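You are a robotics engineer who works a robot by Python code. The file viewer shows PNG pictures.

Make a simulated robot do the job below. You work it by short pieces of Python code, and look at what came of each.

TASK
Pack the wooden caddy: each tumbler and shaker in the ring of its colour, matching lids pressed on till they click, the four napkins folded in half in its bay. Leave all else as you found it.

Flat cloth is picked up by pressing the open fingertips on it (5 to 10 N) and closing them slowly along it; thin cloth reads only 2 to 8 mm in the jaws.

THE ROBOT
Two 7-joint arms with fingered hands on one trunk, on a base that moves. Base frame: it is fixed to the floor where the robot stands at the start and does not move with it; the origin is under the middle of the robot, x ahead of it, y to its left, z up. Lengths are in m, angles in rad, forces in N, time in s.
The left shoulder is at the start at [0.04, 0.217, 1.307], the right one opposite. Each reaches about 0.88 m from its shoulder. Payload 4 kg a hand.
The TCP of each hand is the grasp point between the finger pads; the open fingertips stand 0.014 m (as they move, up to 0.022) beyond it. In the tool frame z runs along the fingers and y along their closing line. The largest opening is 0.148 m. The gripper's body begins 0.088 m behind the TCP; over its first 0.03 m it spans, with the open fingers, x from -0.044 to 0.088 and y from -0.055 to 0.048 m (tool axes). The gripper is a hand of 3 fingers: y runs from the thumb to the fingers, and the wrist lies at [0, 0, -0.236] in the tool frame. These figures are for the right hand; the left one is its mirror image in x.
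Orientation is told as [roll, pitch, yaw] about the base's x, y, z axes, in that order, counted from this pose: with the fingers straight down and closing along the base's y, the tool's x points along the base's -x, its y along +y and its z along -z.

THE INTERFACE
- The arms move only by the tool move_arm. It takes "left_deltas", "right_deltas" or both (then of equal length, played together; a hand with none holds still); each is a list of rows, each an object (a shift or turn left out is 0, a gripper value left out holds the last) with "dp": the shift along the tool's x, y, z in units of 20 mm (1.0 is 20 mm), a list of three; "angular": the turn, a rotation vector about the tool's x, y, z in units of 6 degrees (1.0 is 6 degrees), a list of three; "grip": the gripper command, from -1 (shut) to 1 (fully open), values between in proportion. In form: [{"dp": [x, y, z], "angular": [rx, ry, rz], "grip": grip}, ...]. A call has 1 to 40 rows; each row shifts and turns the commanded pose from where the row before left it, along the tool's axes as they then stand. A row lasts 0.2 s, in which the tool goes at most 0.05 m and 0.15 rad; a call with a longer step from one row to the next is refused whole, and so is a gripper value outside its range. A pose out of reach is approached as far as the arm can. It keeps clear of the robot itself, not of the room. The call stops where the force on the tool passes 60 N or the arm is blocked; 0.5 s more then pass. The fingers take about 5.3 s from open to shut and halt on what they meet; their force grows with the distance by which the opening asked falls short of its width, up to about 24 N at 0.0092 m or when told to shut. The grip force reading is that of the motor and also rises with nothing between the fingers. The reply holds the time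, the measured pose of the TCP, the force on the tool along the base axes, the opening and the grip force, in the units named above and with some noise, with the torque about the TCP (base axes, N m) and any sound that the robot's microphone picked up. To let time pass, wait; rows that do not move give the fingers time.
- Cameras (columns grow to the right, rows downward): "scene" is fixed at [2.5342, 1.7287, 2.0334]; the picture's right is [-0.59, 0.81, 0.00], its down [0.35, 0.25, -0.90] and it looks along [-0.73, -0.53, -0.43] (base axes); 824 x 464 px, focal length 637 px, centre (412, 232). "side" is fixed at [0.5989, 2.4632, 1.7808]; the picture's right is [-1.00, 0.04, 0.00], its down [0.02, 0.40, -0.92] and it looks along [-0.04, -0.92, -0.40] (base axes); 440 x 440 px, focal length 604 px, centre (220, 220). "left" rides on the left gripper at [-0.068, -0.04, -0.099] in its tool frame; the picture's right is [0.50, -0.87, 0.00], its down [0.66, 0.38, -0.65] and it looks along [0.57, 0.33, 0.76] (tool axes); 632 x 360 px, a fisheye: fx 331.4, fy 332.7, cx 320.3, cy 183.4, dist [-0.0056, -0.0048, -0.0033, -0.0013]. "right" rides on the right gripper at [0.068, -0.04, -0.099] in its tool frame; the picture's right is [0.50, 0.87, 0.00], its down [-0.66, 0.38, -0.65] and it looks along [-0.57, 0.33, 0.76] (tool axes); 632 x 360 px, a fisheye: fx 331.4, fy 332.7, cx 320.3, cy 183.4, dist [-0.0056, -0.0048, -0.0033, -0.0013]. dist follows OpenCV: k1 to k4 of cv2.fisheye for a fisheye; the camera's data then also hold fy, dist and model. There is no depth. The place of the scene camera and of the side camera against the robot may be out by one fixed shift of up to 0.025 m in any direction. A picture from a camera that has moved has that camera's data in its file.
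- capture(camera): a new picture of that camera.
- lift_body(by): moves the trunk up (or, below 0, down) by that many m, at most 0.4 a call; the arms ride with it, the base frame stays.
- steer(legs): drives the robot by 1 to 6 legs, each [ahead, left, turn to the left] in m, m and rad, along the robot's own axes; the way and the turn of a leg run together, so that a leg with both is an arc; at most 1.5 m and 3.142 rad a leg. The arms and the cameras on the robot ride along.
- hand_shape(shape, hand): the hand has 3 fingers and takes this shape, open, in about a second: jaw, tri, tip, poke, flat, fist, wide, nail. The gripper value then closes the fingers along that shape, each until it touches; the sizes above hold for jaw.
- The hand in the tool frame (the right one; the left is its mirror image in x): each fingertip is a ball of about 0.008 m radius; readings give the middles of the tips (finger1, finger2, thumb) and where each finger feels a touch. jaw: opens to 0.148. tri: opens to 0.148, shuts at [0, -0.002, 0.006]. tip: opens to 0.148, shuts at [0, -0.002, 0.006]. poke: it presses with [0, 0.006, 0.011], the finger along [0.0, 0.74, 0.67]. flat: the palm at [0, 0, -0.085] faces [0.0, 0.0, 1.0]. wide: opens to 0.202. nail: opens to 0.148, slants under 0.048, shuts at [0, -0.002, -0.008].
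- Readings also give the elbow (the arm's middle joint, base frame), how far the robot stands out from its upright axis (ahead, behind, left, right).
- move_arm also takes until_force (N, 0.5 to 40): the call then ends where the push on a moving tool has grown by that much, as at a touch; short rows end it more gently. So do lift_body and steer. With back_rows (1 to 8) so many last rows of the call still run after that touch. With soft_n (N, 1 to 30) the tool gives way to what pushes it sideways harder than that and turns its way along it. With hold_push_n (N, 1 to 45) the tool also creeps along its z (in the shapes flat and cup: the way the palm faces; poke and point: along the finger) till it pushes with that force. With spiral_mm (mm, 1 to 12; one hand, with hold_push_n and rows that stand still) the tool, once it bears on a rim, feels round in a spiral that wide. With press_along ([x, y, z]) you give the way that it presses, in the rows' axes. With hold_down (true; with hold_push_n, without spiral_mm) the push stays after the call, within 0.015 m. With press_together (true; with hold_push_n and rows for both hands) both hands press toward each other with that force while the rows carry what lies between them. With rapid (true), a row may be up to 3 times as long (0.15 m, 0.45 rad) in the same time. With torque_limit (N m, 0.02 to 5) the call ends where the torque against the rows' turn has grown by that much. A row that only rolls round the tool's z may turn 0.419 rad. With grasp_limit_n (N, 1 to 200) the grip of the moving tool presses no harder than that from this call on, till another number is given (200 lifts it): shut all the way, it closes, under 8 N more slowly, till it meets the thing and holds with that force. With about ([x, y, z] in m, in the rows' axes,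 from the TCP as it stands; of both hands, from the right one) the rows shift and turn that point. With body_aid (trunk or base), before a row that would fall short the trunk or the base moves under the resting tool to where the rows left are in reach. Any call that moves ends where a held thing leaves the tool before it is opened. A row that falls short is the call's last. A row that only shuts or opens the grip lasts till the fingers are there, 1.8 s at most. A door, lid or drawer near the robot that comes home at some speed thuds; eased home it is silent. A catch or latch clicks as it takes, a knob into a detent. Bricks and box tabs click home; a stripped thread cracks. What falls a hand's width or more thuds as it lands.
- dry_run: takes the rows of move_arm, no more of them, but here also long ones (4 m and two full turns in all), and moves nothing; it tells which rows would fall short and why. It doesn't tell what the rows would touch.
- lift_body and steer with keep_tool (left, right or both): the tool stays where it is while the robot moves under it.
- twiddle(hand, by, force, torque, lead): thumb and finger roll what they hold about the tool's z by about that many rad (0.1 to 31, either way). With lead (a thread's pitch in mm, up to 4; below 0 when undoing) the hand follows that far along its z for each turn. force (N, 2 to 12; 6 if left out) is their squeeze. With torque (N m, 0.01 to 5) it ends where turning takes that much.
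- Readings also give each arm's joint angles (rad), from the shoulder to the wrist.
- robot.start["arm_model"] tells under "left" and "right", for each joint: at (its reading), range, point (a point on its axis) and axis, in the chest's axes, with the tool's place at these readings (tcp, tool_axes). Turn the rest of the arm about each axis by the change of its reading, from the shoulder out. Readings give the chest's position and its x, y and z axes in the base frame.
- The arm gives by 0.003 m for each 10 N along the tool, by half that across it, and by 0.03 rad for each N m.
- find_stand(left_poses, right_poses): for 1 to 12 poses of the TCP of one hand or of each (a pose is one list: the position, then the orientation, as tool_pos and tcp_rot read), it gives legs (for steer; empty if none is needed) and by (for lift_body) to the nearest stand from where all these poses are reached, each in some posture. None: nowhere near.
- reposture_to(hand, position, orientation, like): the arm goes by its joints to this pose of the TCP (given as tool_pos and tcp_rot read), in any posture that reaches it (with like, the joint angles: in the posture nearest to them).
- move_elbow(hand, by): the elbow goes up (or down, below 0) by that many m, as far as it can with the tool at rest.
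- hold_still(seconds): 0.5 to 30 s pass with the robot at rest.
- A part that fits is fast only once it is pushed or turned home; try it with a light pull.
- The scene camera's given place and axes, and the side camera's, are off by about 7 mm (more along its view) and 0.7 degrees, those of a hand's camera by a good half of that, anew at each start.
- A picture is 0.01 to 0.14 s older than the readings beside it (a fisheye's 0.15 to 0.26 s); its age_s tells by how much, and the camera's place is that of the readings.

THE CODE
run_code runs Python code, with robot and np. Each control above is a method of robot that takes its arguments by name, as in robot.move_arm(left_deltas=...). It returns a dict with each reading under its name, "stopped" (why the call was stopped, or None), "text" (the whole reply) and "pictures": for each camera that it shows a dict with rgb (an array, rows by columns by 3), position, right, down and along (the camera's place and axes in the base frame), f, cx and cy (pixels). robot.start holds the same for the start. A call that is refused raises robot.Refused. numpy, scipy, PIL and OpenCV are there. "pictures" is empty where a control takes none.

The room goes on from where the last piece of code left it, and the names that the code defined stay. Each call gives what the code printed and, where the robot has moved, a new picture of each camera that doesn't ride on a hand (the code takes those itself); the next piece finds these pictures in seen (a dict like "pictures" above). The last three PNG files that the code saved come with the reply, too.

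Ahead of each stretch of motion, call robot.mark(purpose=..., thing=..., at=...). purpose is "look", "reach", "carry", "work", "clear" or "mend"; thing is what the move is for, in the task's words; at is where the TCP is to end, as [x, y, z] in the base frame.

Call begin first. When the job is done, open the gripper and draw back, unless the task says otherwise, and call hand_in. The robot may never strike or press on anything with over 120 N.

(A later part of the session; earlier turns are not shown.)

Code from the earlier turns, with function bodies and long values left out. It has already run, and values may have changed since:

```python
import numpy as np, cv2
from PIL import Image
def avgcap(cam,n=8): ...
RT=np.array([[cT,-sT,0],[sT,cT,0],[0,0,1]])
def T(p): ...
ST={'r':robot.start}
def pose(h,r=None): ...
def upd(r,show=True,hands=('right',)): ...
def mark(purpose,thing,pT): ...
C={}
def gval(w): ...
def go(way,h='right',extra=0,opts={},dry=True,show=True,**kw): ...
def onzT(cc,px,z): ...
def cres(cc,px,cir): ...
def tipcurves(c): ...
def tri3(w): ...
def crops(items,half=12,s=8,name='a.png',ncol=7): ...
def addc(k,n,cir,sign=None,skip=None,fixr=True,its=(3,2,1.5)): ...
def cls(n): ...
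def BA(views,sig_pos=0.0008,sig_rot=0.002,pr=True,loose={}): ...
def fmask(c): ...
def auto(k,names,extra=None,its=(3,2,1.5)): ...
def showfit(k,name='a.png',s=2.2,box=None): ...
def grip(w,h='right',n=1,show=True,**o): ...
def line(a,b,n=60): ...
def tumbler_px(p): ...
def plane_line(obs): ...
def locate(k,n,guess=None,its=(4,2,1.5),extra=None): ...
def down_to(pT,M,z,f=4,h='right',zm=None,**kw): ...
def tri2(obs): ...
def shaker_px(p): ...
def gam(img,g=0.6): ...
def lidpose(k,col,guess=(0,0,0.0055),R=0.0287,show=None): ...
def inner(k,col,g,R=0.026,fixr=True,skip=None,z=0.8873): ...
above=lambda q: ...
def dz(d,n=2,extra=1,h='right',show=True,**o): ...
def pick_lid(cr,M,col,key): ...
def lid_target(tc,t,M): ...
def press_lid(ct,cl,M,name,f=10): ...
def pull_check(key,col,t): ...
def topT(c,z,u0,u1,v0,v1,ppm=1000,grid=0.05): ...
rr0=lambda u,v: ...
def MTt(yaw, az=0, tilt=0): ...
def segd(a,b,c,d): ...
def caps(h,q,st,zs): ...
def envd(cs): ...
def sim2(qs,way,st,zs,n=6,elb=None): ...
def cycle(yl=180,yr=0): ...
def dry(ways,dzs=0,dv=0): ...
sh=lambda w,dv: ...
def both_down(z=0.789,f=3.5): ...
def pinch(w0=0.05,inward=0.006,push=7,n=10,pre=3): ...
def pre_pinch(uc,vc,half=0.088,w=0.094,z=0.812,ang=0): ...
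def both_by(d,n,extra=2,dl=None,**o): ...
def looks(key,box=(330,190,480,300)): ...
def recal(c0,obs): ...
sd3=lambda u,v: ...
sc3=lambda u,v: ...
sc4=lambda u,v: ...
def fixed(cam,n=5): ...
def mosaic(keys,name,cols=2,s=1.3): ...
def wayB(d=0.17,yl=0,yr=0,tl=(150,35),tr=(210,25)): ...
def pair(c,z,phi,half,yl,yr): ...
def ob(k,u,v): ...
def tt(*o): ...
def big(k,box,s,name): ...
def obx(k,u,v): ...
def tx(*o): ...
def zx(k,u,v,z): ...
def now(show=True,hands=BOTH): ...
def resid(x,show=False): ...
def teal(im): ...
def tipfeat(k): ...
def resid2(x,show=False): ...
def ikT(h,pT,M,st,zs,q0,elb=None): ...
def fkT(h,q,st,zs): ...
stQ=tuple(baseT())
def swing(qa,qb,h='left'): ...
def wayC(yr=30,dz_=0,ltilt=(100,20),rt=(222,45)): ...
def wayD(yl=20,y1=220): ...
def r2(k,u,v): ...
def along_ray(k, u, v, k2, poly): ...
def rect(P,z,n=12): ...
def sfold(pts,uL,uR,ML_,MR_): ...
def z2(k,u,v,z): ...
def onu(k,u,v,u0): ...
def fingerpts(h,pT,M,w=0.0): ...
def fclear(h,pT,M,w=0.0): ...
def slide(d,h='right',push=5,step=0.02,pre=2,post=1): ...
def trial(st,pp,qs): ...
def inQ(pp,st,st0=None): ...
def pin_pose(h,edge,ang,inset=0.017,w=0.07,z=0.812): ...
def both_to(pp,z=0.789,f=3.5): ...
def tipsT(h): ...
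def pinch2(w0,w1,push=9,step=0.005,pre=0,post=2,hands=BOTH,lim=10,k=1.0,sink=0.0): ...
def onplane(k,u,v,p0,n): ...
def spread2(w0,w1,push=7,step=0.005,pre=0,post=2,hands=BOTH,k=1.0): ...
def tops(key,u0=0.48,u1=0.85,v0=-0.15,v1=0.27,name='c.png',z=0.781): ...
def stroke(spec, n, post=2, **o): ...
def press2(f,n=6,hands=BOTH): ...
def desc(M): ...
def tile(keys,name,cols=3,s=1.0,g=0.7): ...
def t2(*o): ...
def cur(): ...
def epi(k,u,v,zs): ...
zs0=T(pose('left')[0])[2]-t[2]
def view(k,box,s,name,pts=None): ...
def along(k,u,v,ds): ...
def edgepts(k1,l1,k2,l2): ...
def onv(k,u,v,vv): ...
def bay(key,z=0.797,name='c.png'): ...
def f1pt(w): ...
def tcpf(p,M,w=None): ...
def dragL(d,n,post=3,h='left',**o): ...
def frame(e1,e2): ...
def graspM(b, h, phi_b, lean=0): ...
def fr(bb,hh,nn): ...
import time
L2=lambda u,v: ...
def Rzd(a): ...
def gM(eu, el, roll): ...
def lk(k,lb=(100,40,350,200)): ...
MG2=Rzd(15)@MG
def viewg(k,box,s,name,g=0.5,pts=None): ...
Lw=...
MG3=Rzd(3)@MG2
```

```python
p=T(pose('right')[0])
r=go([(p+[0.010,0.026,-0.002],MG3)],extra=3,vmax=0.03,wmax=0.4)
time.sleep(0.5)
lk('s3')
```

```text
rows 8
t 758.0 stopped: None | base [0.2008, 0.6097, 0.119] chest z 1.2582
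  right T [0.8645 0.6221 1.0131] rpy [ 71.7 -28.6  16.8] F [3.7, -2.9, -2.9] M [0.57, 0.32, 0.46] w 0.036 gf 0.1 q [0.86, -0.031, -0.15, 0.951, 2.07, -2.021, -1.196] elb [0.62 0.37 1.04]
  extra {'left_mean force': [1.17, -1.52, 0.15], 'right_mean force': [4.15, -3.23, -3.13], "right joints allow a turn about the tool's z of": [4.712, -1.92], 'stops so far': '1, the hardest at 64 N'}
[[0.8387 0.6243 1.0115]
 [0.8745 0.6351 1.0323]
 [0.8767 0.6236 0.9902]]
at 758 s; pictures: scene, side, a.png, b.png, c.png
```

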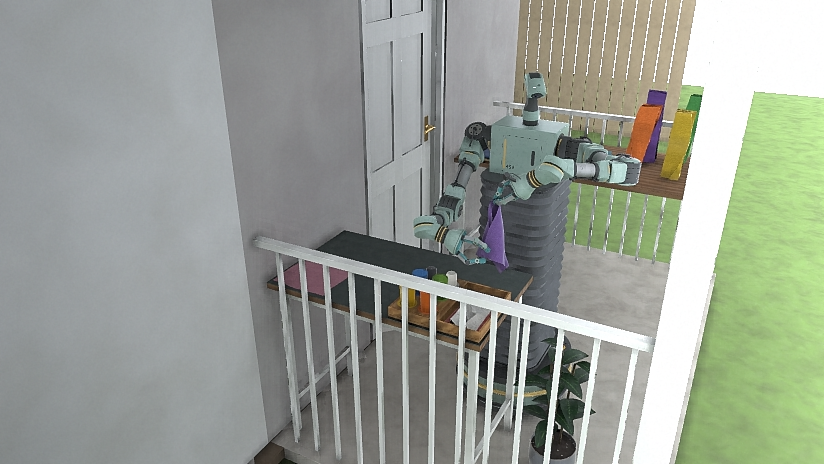

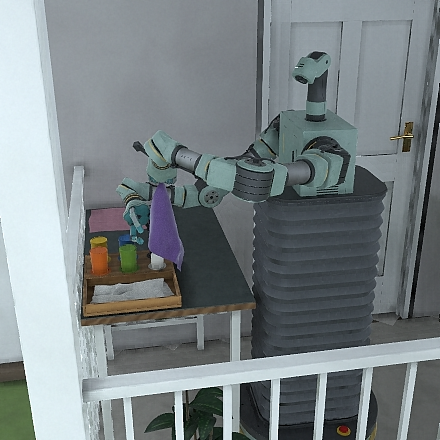

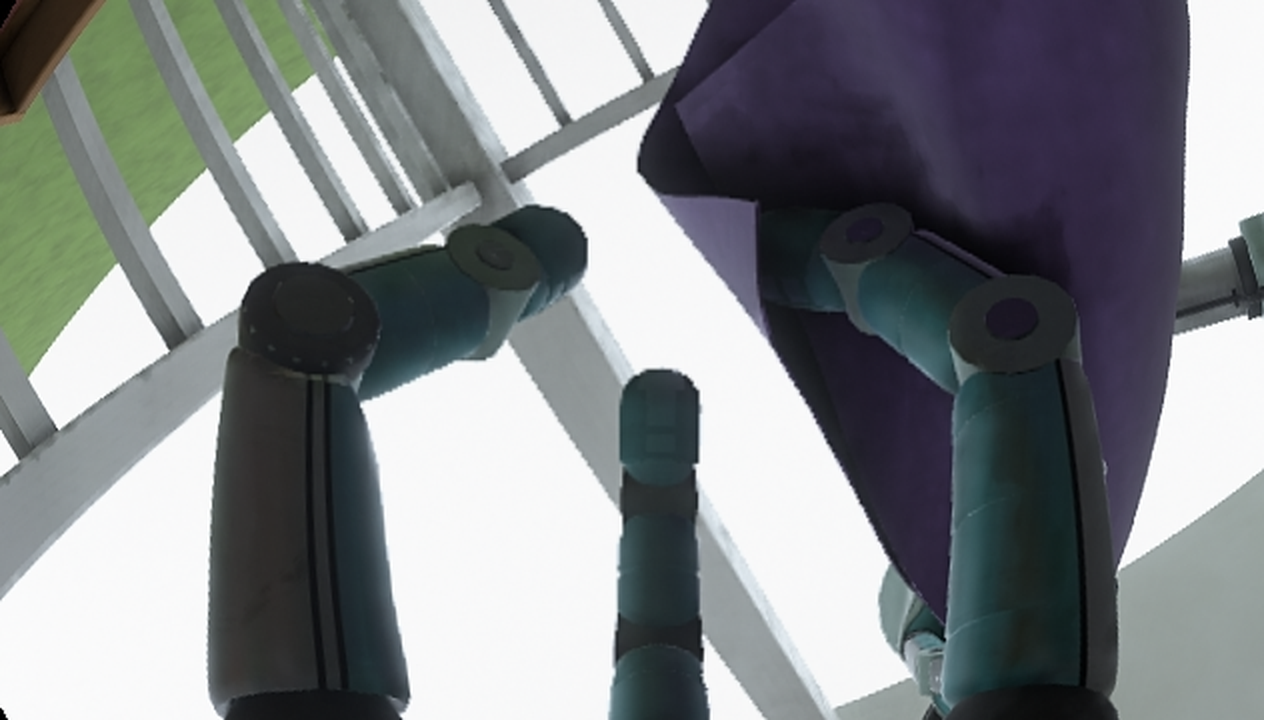

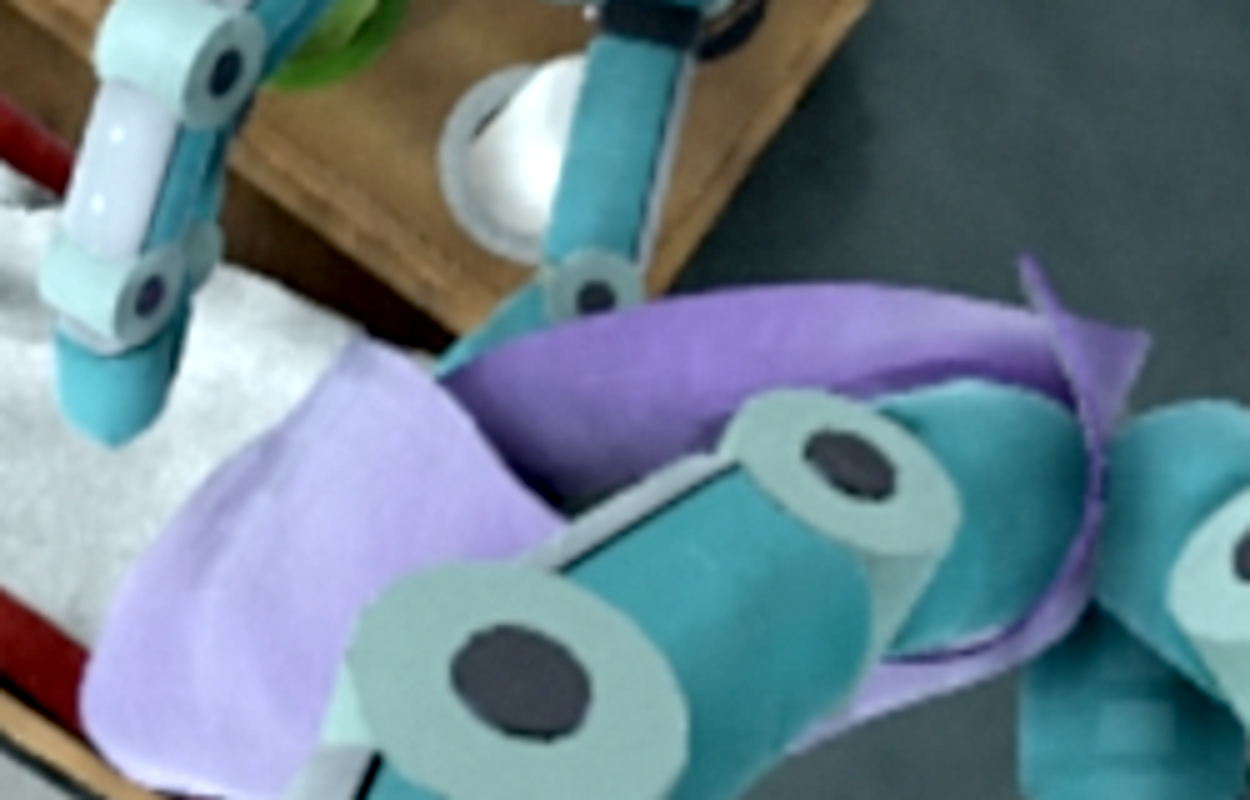

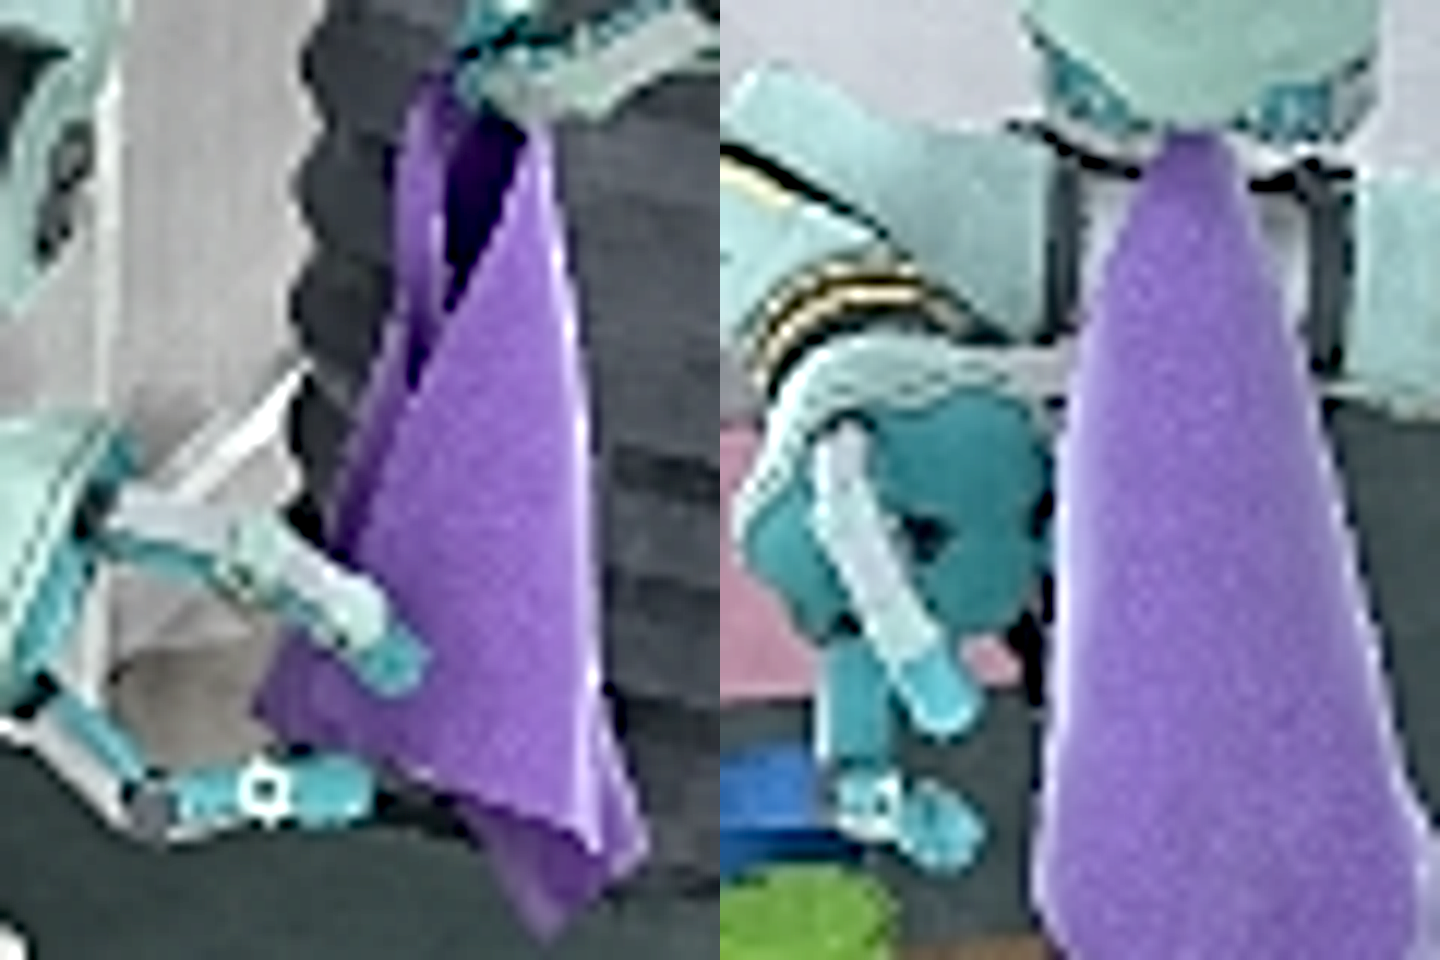

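```python
print('B',tx(('s3r',757,201),('s3l',357,336)),tx(('s3r',757,201),('s3s',305,725)))
print('Bup  r-s',edgepts('s3r',[(757,250),(760,300),(775,350),(810,410)],'s3s',[(305,725),(335,610),(370,500),(415,390),(470,265),(525,140)]))
print('Bup  r-l',edgepts('s3r',[(757,250),(760,300),(775,350),(810,410)],'s3l',[(357,336),(410,360),(460,410),(510,470),(565,520)]))
print('Blow r-l',edgepts('s3r',[(720,197),(690,196),(660,194)],'s3l',[(357,336),(290,410),(215,465),(150,545),(100,635),(80,700)]))
print('D',tx(('s3r',675,106),('s3s',425,790)))
p,M=pose('right'); print('centre',np.round(T(p+0.006*M[:,2]),4))
```

```text
B ([0.842, 0.595, 0.992], 7.1) ([0.841, 0.598, 0.99], 9.0)
Bup  r-s [([0.843, 0.601, 1.0], 0.6), ([0.846, 0.604, 1.009], 0.3), ([0.847, 0.606, 1.019], 1.0), ([0.846, 0.609, 1.033], 0.6)]
Bup  r-l [([0.843, 0.597, 0.999], 1.0), ([0.846, 0.6, 1.007], 5.4), ([0.847, 0.603, 1.017], 10.3), ([0.846, 0.606, 1.032], 0.9)]
Blow r-l [([0.844, 0.596, 0.99], 0.3), ([0.848, 0.617, 0.991], 0.8), ([0.855, 0.658, 0.993], 0.7)]
D ([0.843, 0.638, 0.976], 1.2)
centre [0.8637 0.6278 1.0114]
at 758 s; pictures: none, as the robot has not moved
```

```python
p,M=pose('right'); D_=lambda v:[float(x) for x in M.T@(RT@np.array(v))/0.02]
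rows=[{'dp':D_([-0.003,0.001,0.002]),'grip':gval(w)} for w in (0.03,0.024)]+[{'dp':D_([-0.003,0.0,0.0]),'grip':gval(w)} for w in (0.018,0.012)]+[{'dp':D_([-0.003,0,0]),'grip':-1},{'grip':-1},{},{},{}]
r=upd(robot.move_arm(right_deltas=rows,grasp_limit_n=10))
lk('s4')
viewg('s4r',(280,70,420,260),6,'a.png',0.8,pts=list(tipsT('right')))
```

```text
t 760.7 stopped: None | base [0.2008, 0.6097, 0.119] chest z 1.2582
  right T [0.8494 0.6238 1.0166] rpy [ 71.7 -28.6  16.8] F [4.2, -2.3, -3.4] M [0.64, 0.38, 0.58] w 0.0 gf 9.7 q [0.81, -0.021, -0.169, 1.072, 2.086, -2.018, -1.127] elb [0.61 0.36 1.03]
  extra {'left_mean force': [1.17, -1.5, 0.18], 'right_mean force': [4.24, -2.56, -3.31], "right joints allow a turn about the tool's z of": [4.712, -2.094], 'stops so far': '1, the hardest at 64 N'}
[[0.8385 0.6306 1.0156]
 [0.8527 0.6324 1.0208]
 [0.8511 0.6307 1.011 ]]
at 769 s; pictures: scene, side, b.png, c.png, a.png
```

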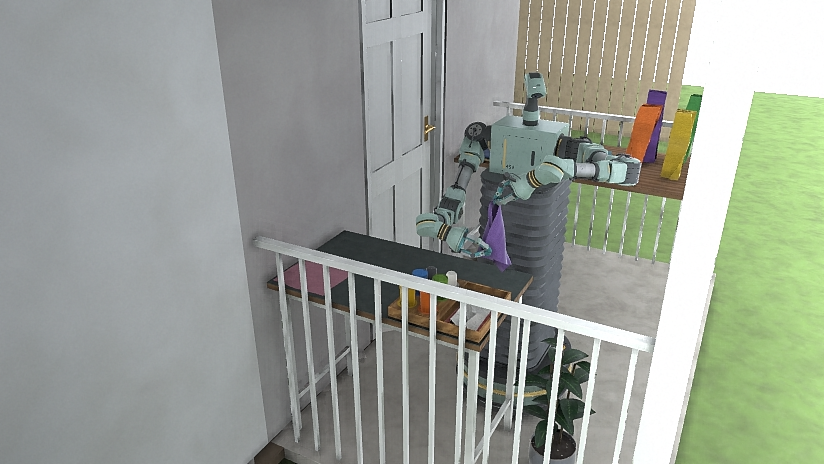

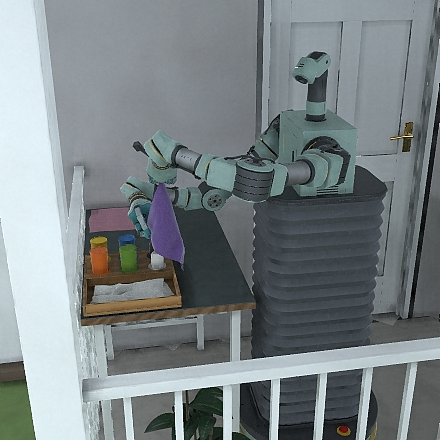

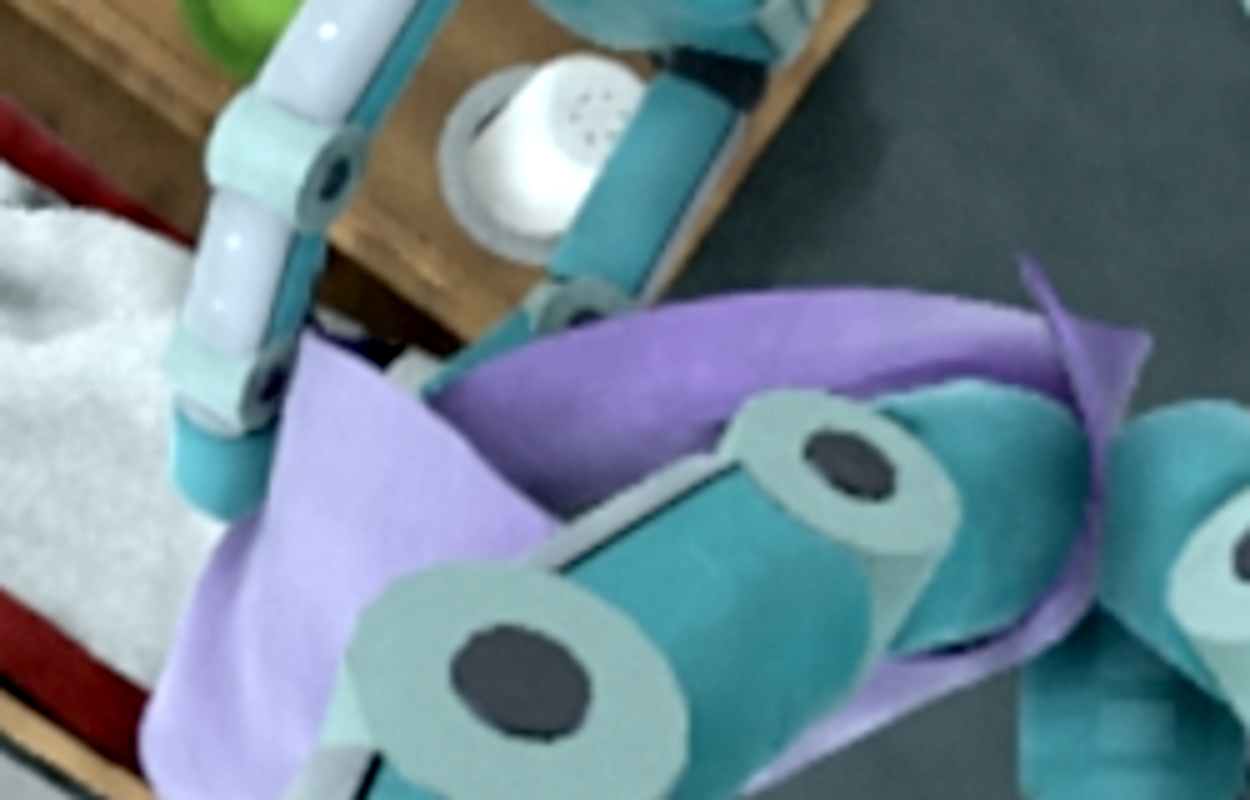

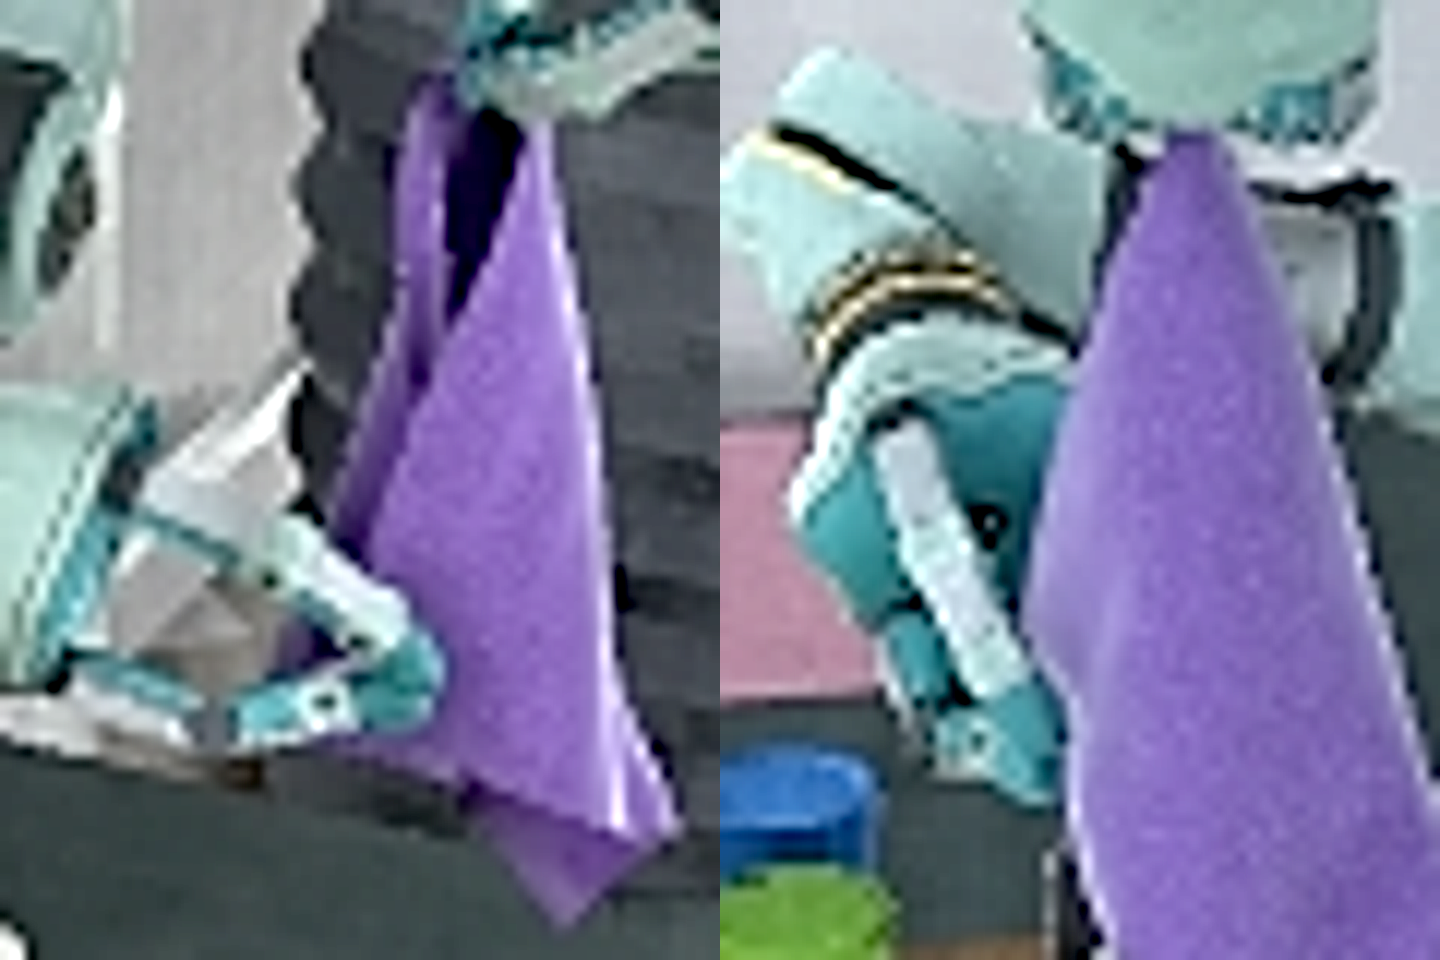

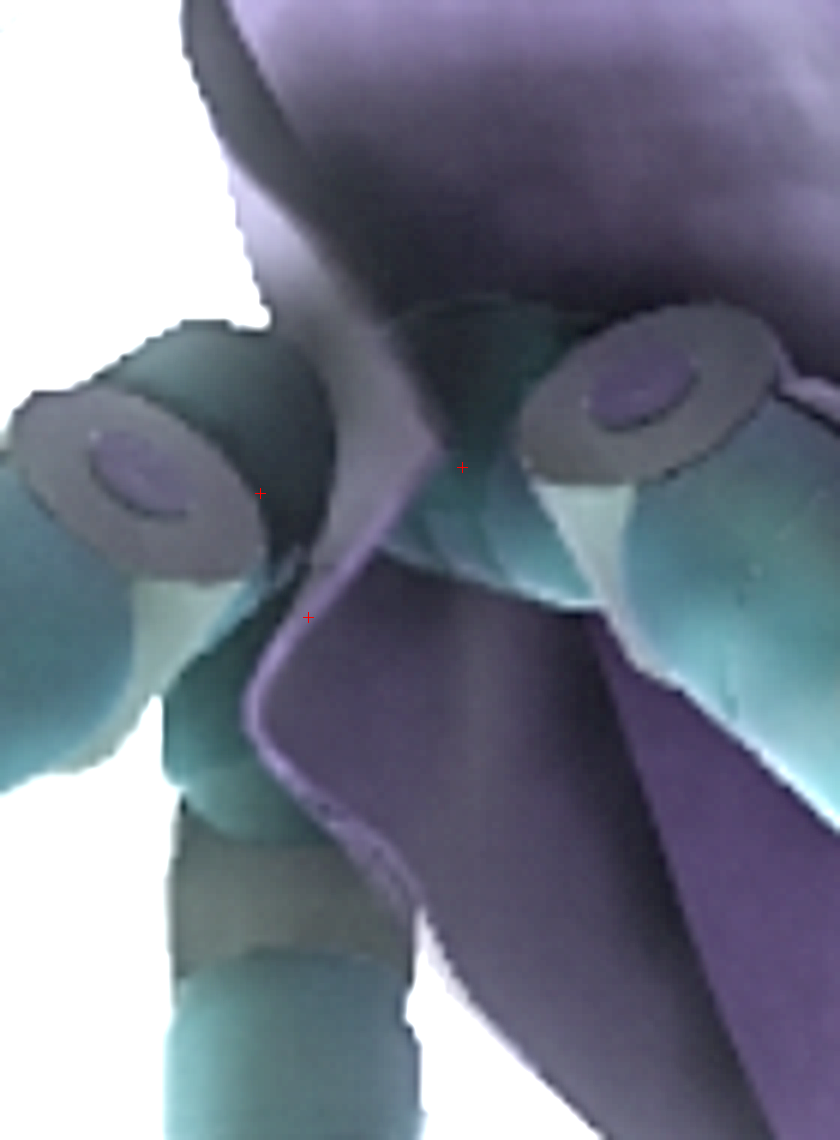

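```python
sp=[('s1',{'left':((0.82,0.655,1.205),MTt(295,80,32)),'right':((0.855,0.597,1.05),MTt(25,-95,65))}),
    ('s2',{'left':((0.85,0.675,1.20),MTt(240,100,8)),'right':((0.841,0.571,1.075),MTt(8,-112,52))}),
    ('s3',{'left':((0.90,0.69,1.185),MTt(180,200,17)),'right':((0.821,0.573,1.10),MTt(-10,-128,40))}),
    ('s4',{'left':((0.96,0.69,1.16),MTt(120,175,30)),'right':((0.81,0.61,1.12),MTt(-32,-140,28))}),
    ('s5',{'left':((1.01,0.671,1.115),MTt(62,150,40)),'right':((0.822,0.667,1.115),MTt(-58,215,20))})]
sim2(cur(),sp,stQ,zs0)
ways=lambda L:{h:[w[1][h] for w in L] for h in ('left','right')}
print(dry(ways(sp))[:300])
mark('work','purple napkin',(0.821,0.573,1.10))
r=go(ways(sp[:3]),extra=2,vmax=0.08,wmax=0.55)
looks('s5',(400,150,600,297))
```

```text
s1 arms 0.105 fing-fing
    left  [ 1.81  0.61 -1.49  1.42  2.69 -1.74  1.86] err 0.000 mg 0.17(j5) elb [0.64 0.96 1.33] 0.307 fing-rail
    right [ 0.77  0.05 -0.22  1.43  1.89 -1.92 -0.8 ] err 0.000 mg 0.45(j2) elb [0.6  0.33 1.02] 0.086 cam-cup
s2 arms 0.094 fing-fing
    left  [ 1.81  0.44 -1.41  1.32  2.55 -2.18  1.21] err 0.000 mg 0.31(j5) elb [0.67 0.91 1.34] 0.29 fing-rail
    right [ 0.8   0.16 -0.37  1.79  1.69 -1.97 -0.24] err 0.000 mg 0.56(j2) elb [0.6  0.3  1.02] 0.137 fing-cup
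s3 arms 0.079 fing-fing
    left  [ 1.64  0.34 -1.17  1.37  2.24 -2.52  0.37] err 0.000 mg 0.34(j6) elb [0.69 0.87 1.29] 0.252 fing-rail
    right [ 0.99  0.22 -0.64  1.94  1.69 -2.17  0.47] err 0.000 mg 0.58(j4) elb [0.63 0.28 1.08] 0.169 fing-cup
s4 arms 0.067 wr-wr
    left  [ 1.26  0.18 -0.53  1.43  1.61 -2.59 -0.97] err 0.000 mg 0.27(j6) elb [0.69 0.83 1.17] 0.2 fing-rail
    right [ 1.28  0.15 -0.94  1.8   1.88 -2.29  1.15] err 0.000 mg 0.55(j2) elb [0.67 0.31 1.17] 0.208 fing-cup
s5 arms 0.031 fore-fing
    left  [ 1.14  0.21 -0.44  1.31  1.3  -1.94 -2.49] err 0.000 mg 0.51(j7) elb [0.67 0.84 1.13] 0.134 fing-rail
    right [ 1.41 -0.03 -1.07  1.49  1.91 -2.25  1.56] err 0.000 mg 0.37(j2) elb [0.68 0.38 1.21] 0.243 fing-cup
every row is in reach
left fingertips at the last pose, as now bent (base frame): [[0.908, 0.814, 1.105], [0.904, 0.8, 1.108], [0.912, 0.805, 1.114]]
right fingertips at the last pose, as now bent (base frame): [[0.719, 0.789, 1.11], [0.727, 0.776, 1.11], [0.717, 0.776, 1.106]]
rows 31
t 779.4 stopped: None | base [0.2008, 0.6097, 0.119] chest z 1.258
  left T [0.9006 0.6885 1.1855] rpy [  -6.2   16.1 -180.9] F [0.4, -0.1, 0.6] M [-0.04, 0.05, 0.03] w 0.0 gf 10.0 q [1.677, 0.335, -1.227, 1.367, 2.218, -2.442, 0.33] elb [0.68 0.88 1.3 ]
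  right T [0.8203 0.5725 1.1007] rpy [ 36.8 -17.6 -15.8] F [0.0, -1.3, -1.0] M [0.31, -0.05, 0.08] w 0.0 gf 10.3 q [0.986, 0.234, -0.632, 1.958, 1.698, -2.169, 0.475] elb [0.63 0.28 1.08]
  extra {'left_mean force': [0.7, 0.39, 0.58], 'right_mean force': [0.11, -1.02, -1.07], "left joints allow a turn about the tool's z of": [3.491, -3.491], "right joints allow a turn about the tool's z of": [2.443, -3.665], 'stops so far': '1, the hardest at 64 N'}
at 788 s; pictures: scene, side, a.png, b.png, c.png
```

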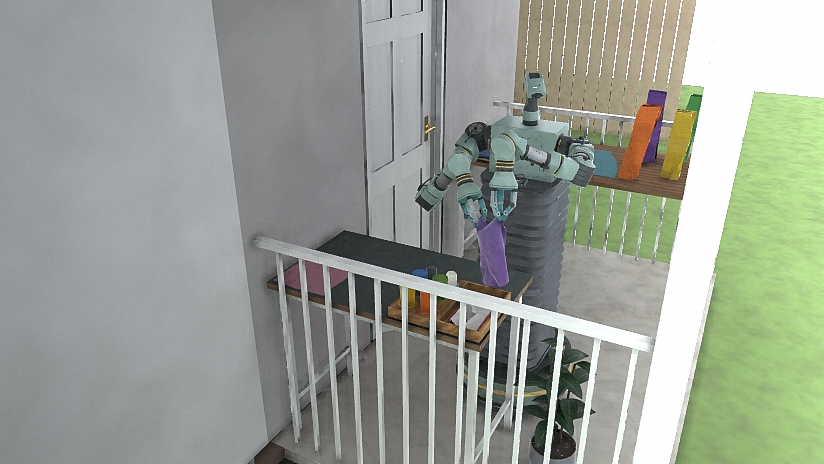

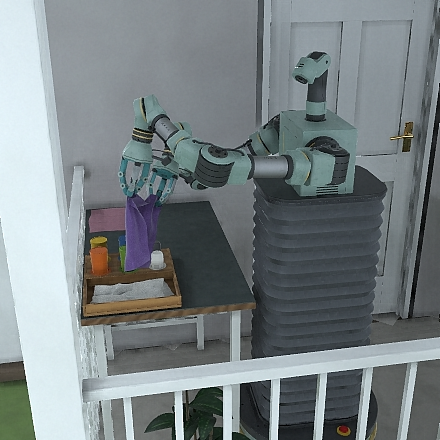

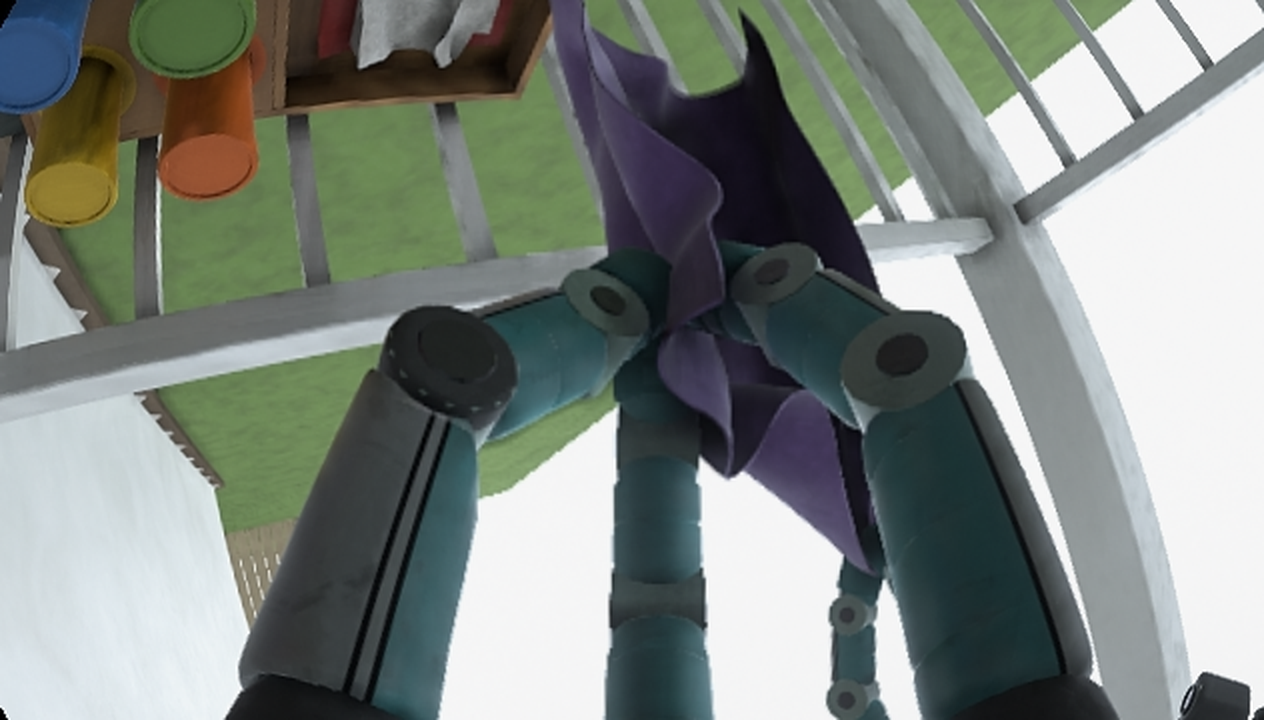

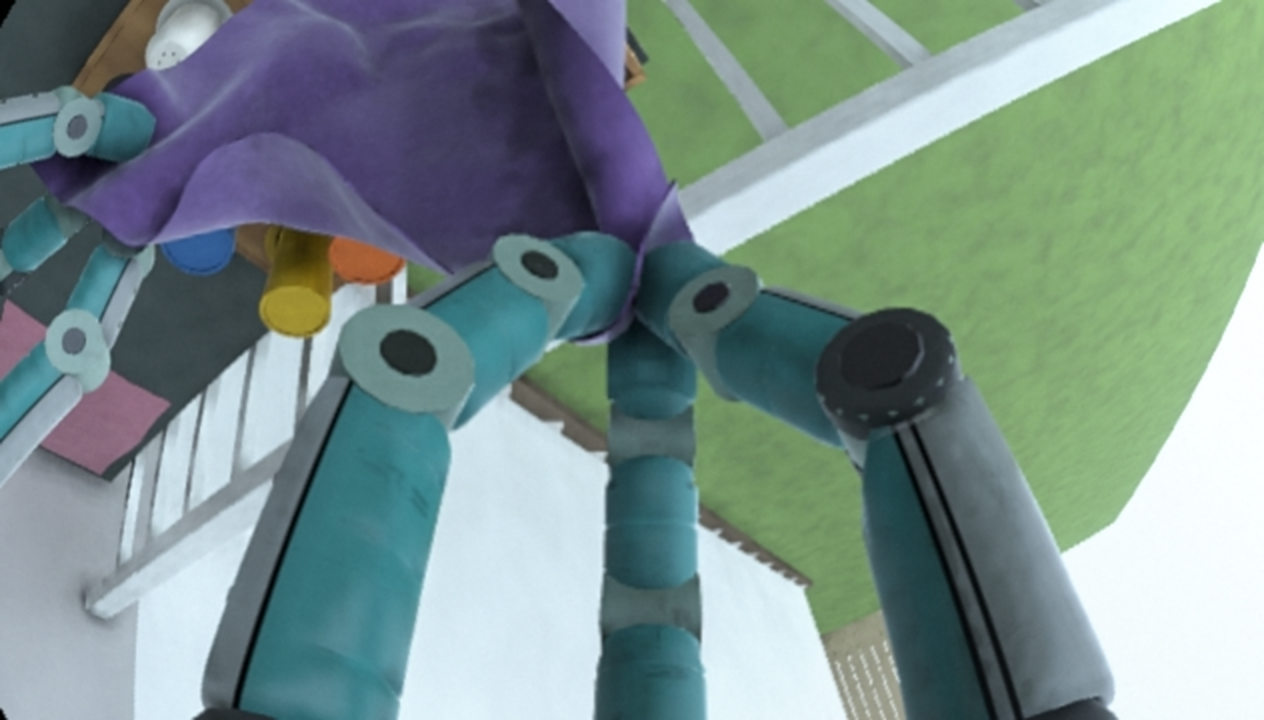

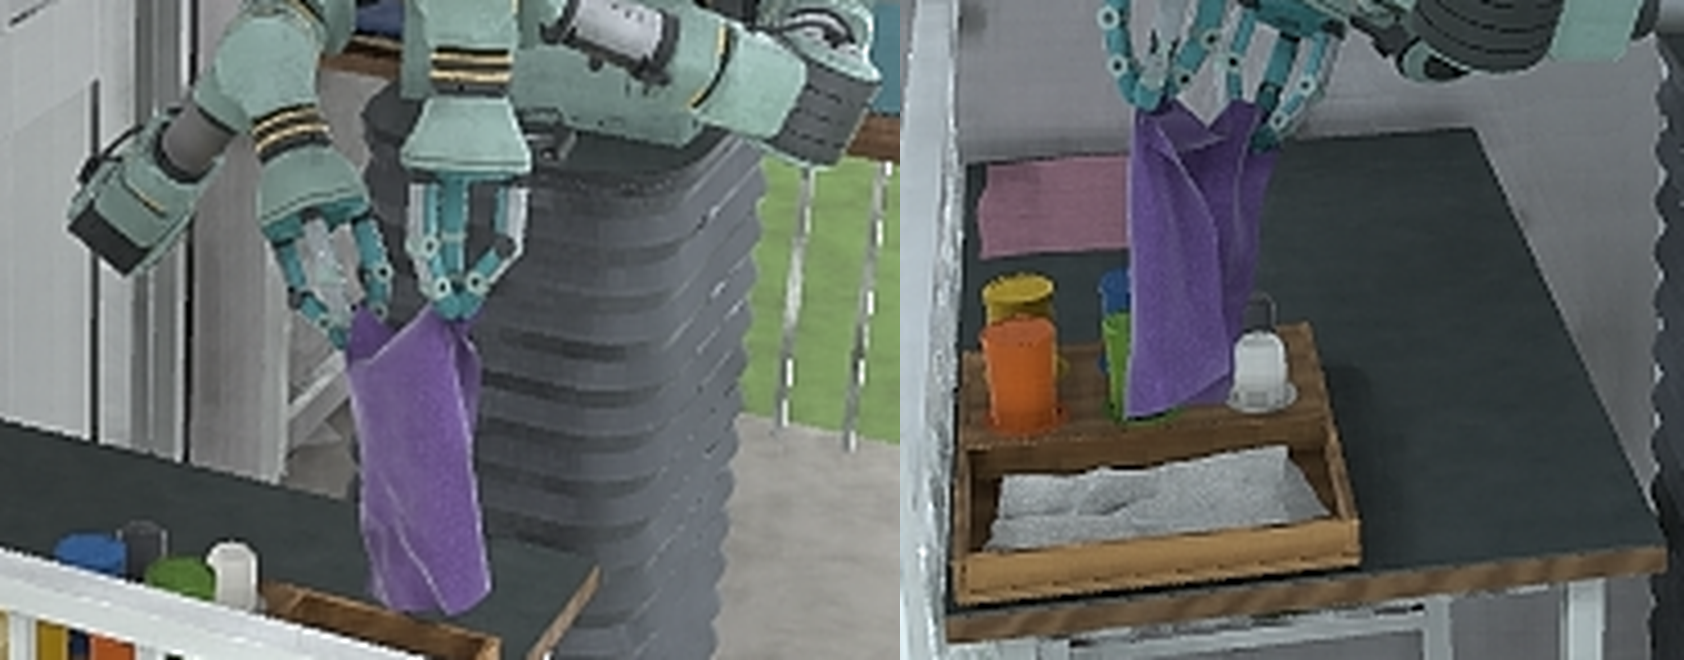

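```python
mark('carry','purple napkin',(0.822,0.667,1.115))
sp[4][1]['left']=((1.014,0.671,1.115),MTt(62,150,40))
r=go(ways(sp[3:]),extra=5,vmax=0.08,wmax=0.55)
time.sleep(1.5)
looks('s6',(400,180,600,327))
```

```text
rows 25
t 794.0 stopped: None | base [0.2008, 0.6097, 0.119] chest z 1.2577
  left T [1.0137 0.6722 1.1149] rpy [-40.4   1.4  61.5] F [2.1, 0.3, 1.7] M [0.04, 0.44, -0.1] w 0.0 gf 10.1 q [1.216, 0.309, -0.674, 1.297, 1.388, -1.749, -2.463] elb [0.67 0.88 1.16]
  right T [0.8221 0.6678 1.1147] rpy [ 19.7   1.1 -57.8] F [-0.2, -0.5, 0.3] M [0.09, -0.04, 0.02] w 0.0 gf 10.1 q [1.421, -0.012, -1.082, 1.506, 1.918, -2.243, 1.567] elb [0.68 0.38 1.22]
  extra {'left_mean force': [2.22, 0.17, 1.86], 'right_mean force': [-0.19, -0.38, 0.19], "left joints allow a turn about the tool's z of": [0.524, -5.236], "right joints allow a turn about the tool's z of": [1.571, -4.712], 'stops so far': '1, the hardest at 64 N'}
at 794 s; pictures: scene, side, a.png, b.png, c.png
```

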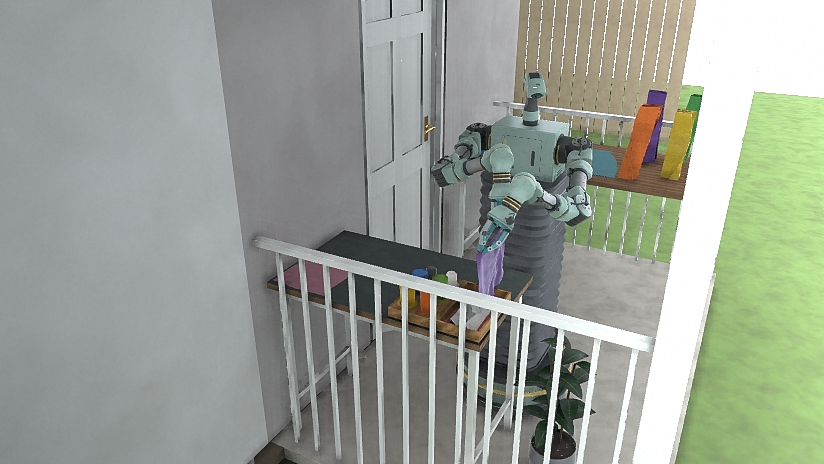

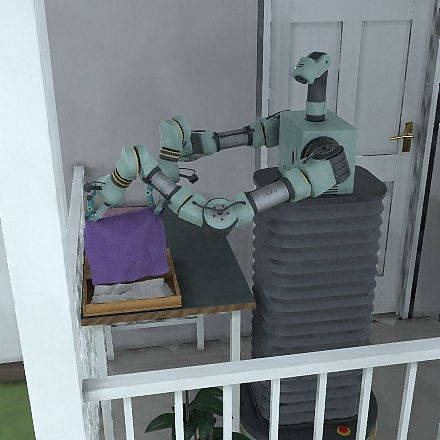

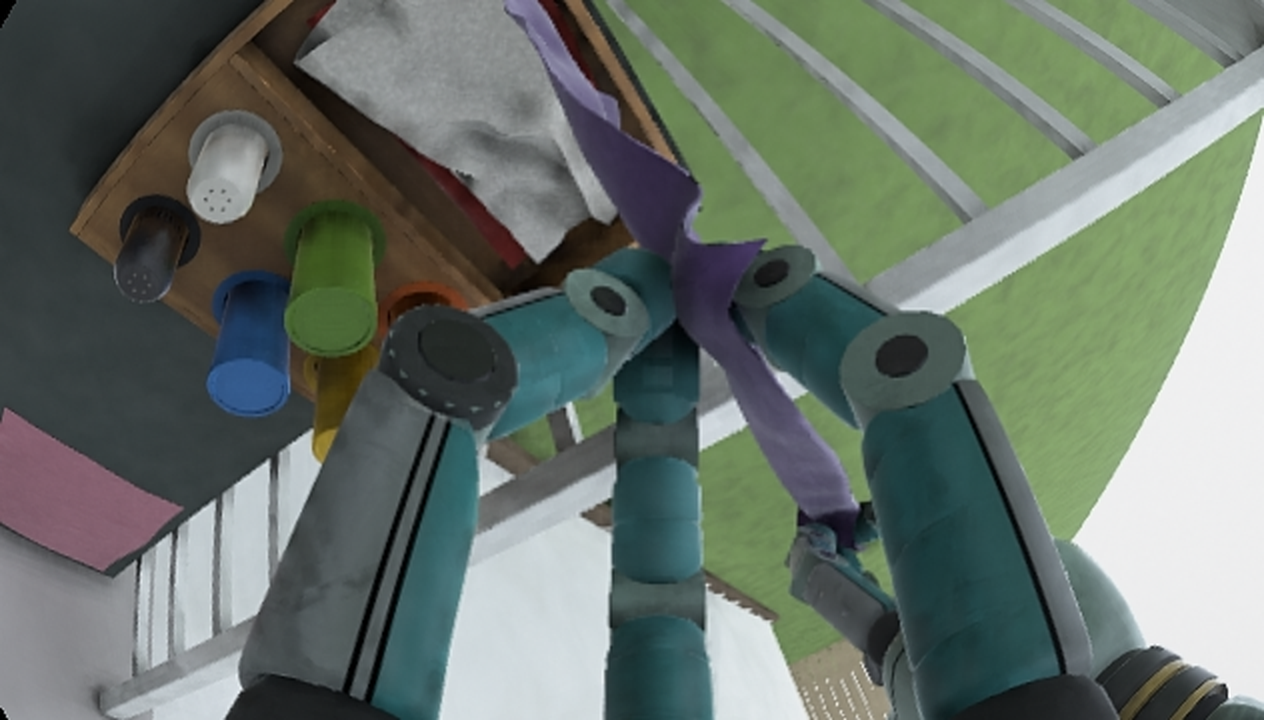

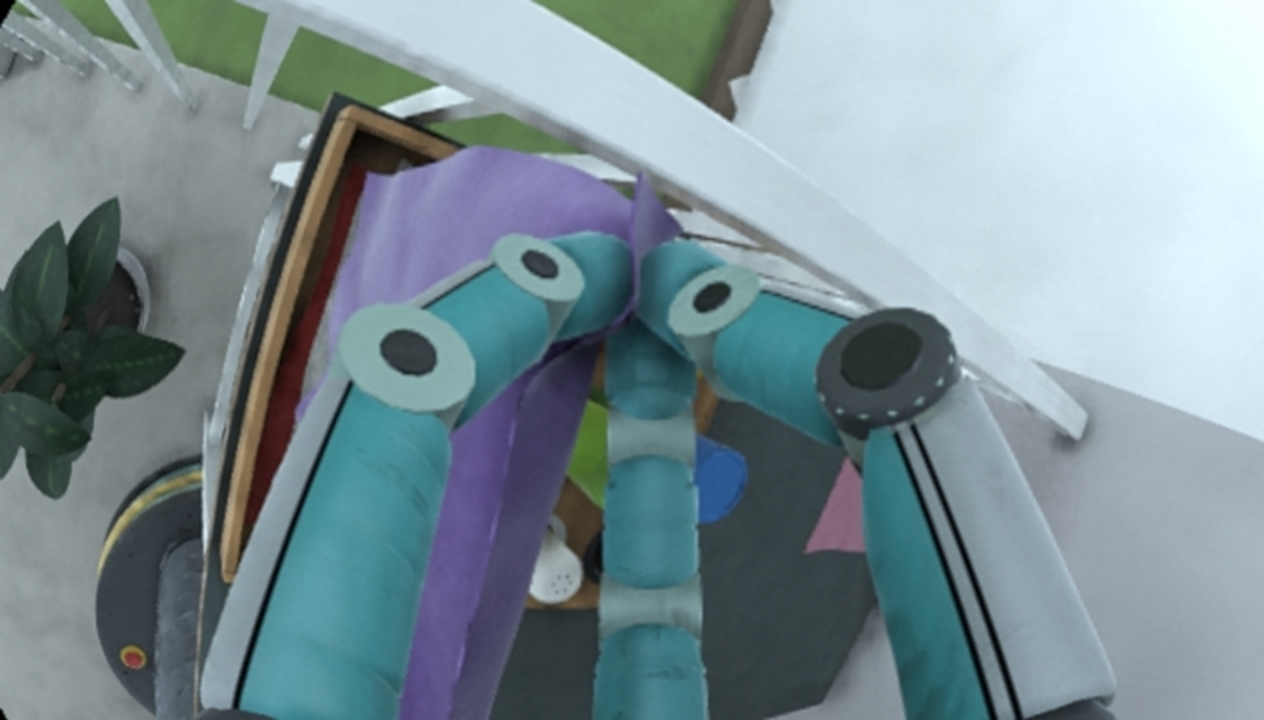

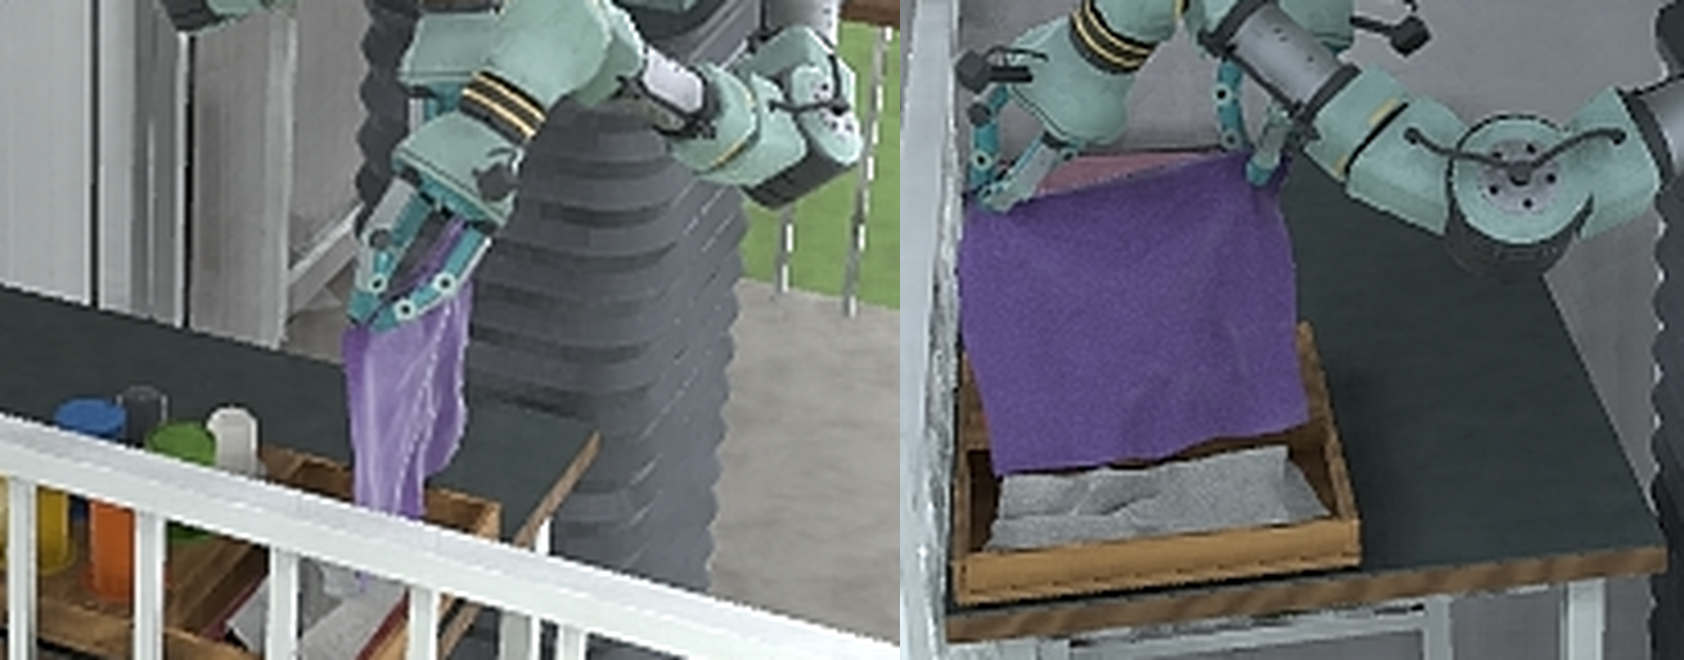

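```python
C['s7d']=avgcap('side',20); C['s7s']=avgcap('scene',20)
a=view('s7d',(75,195,190,315),8,None); b=view('s7s',(445,225,525,345),8,None)
Image.fromarray(np.hstack([a,b])).save('c.png')
view('s6l',(120,40,360,240),5,'b.png'); view('s6r',(130,0,400,200),5,'a.png')
```

```text
at 794 s; pictures: c.png, b.png, a.png
```

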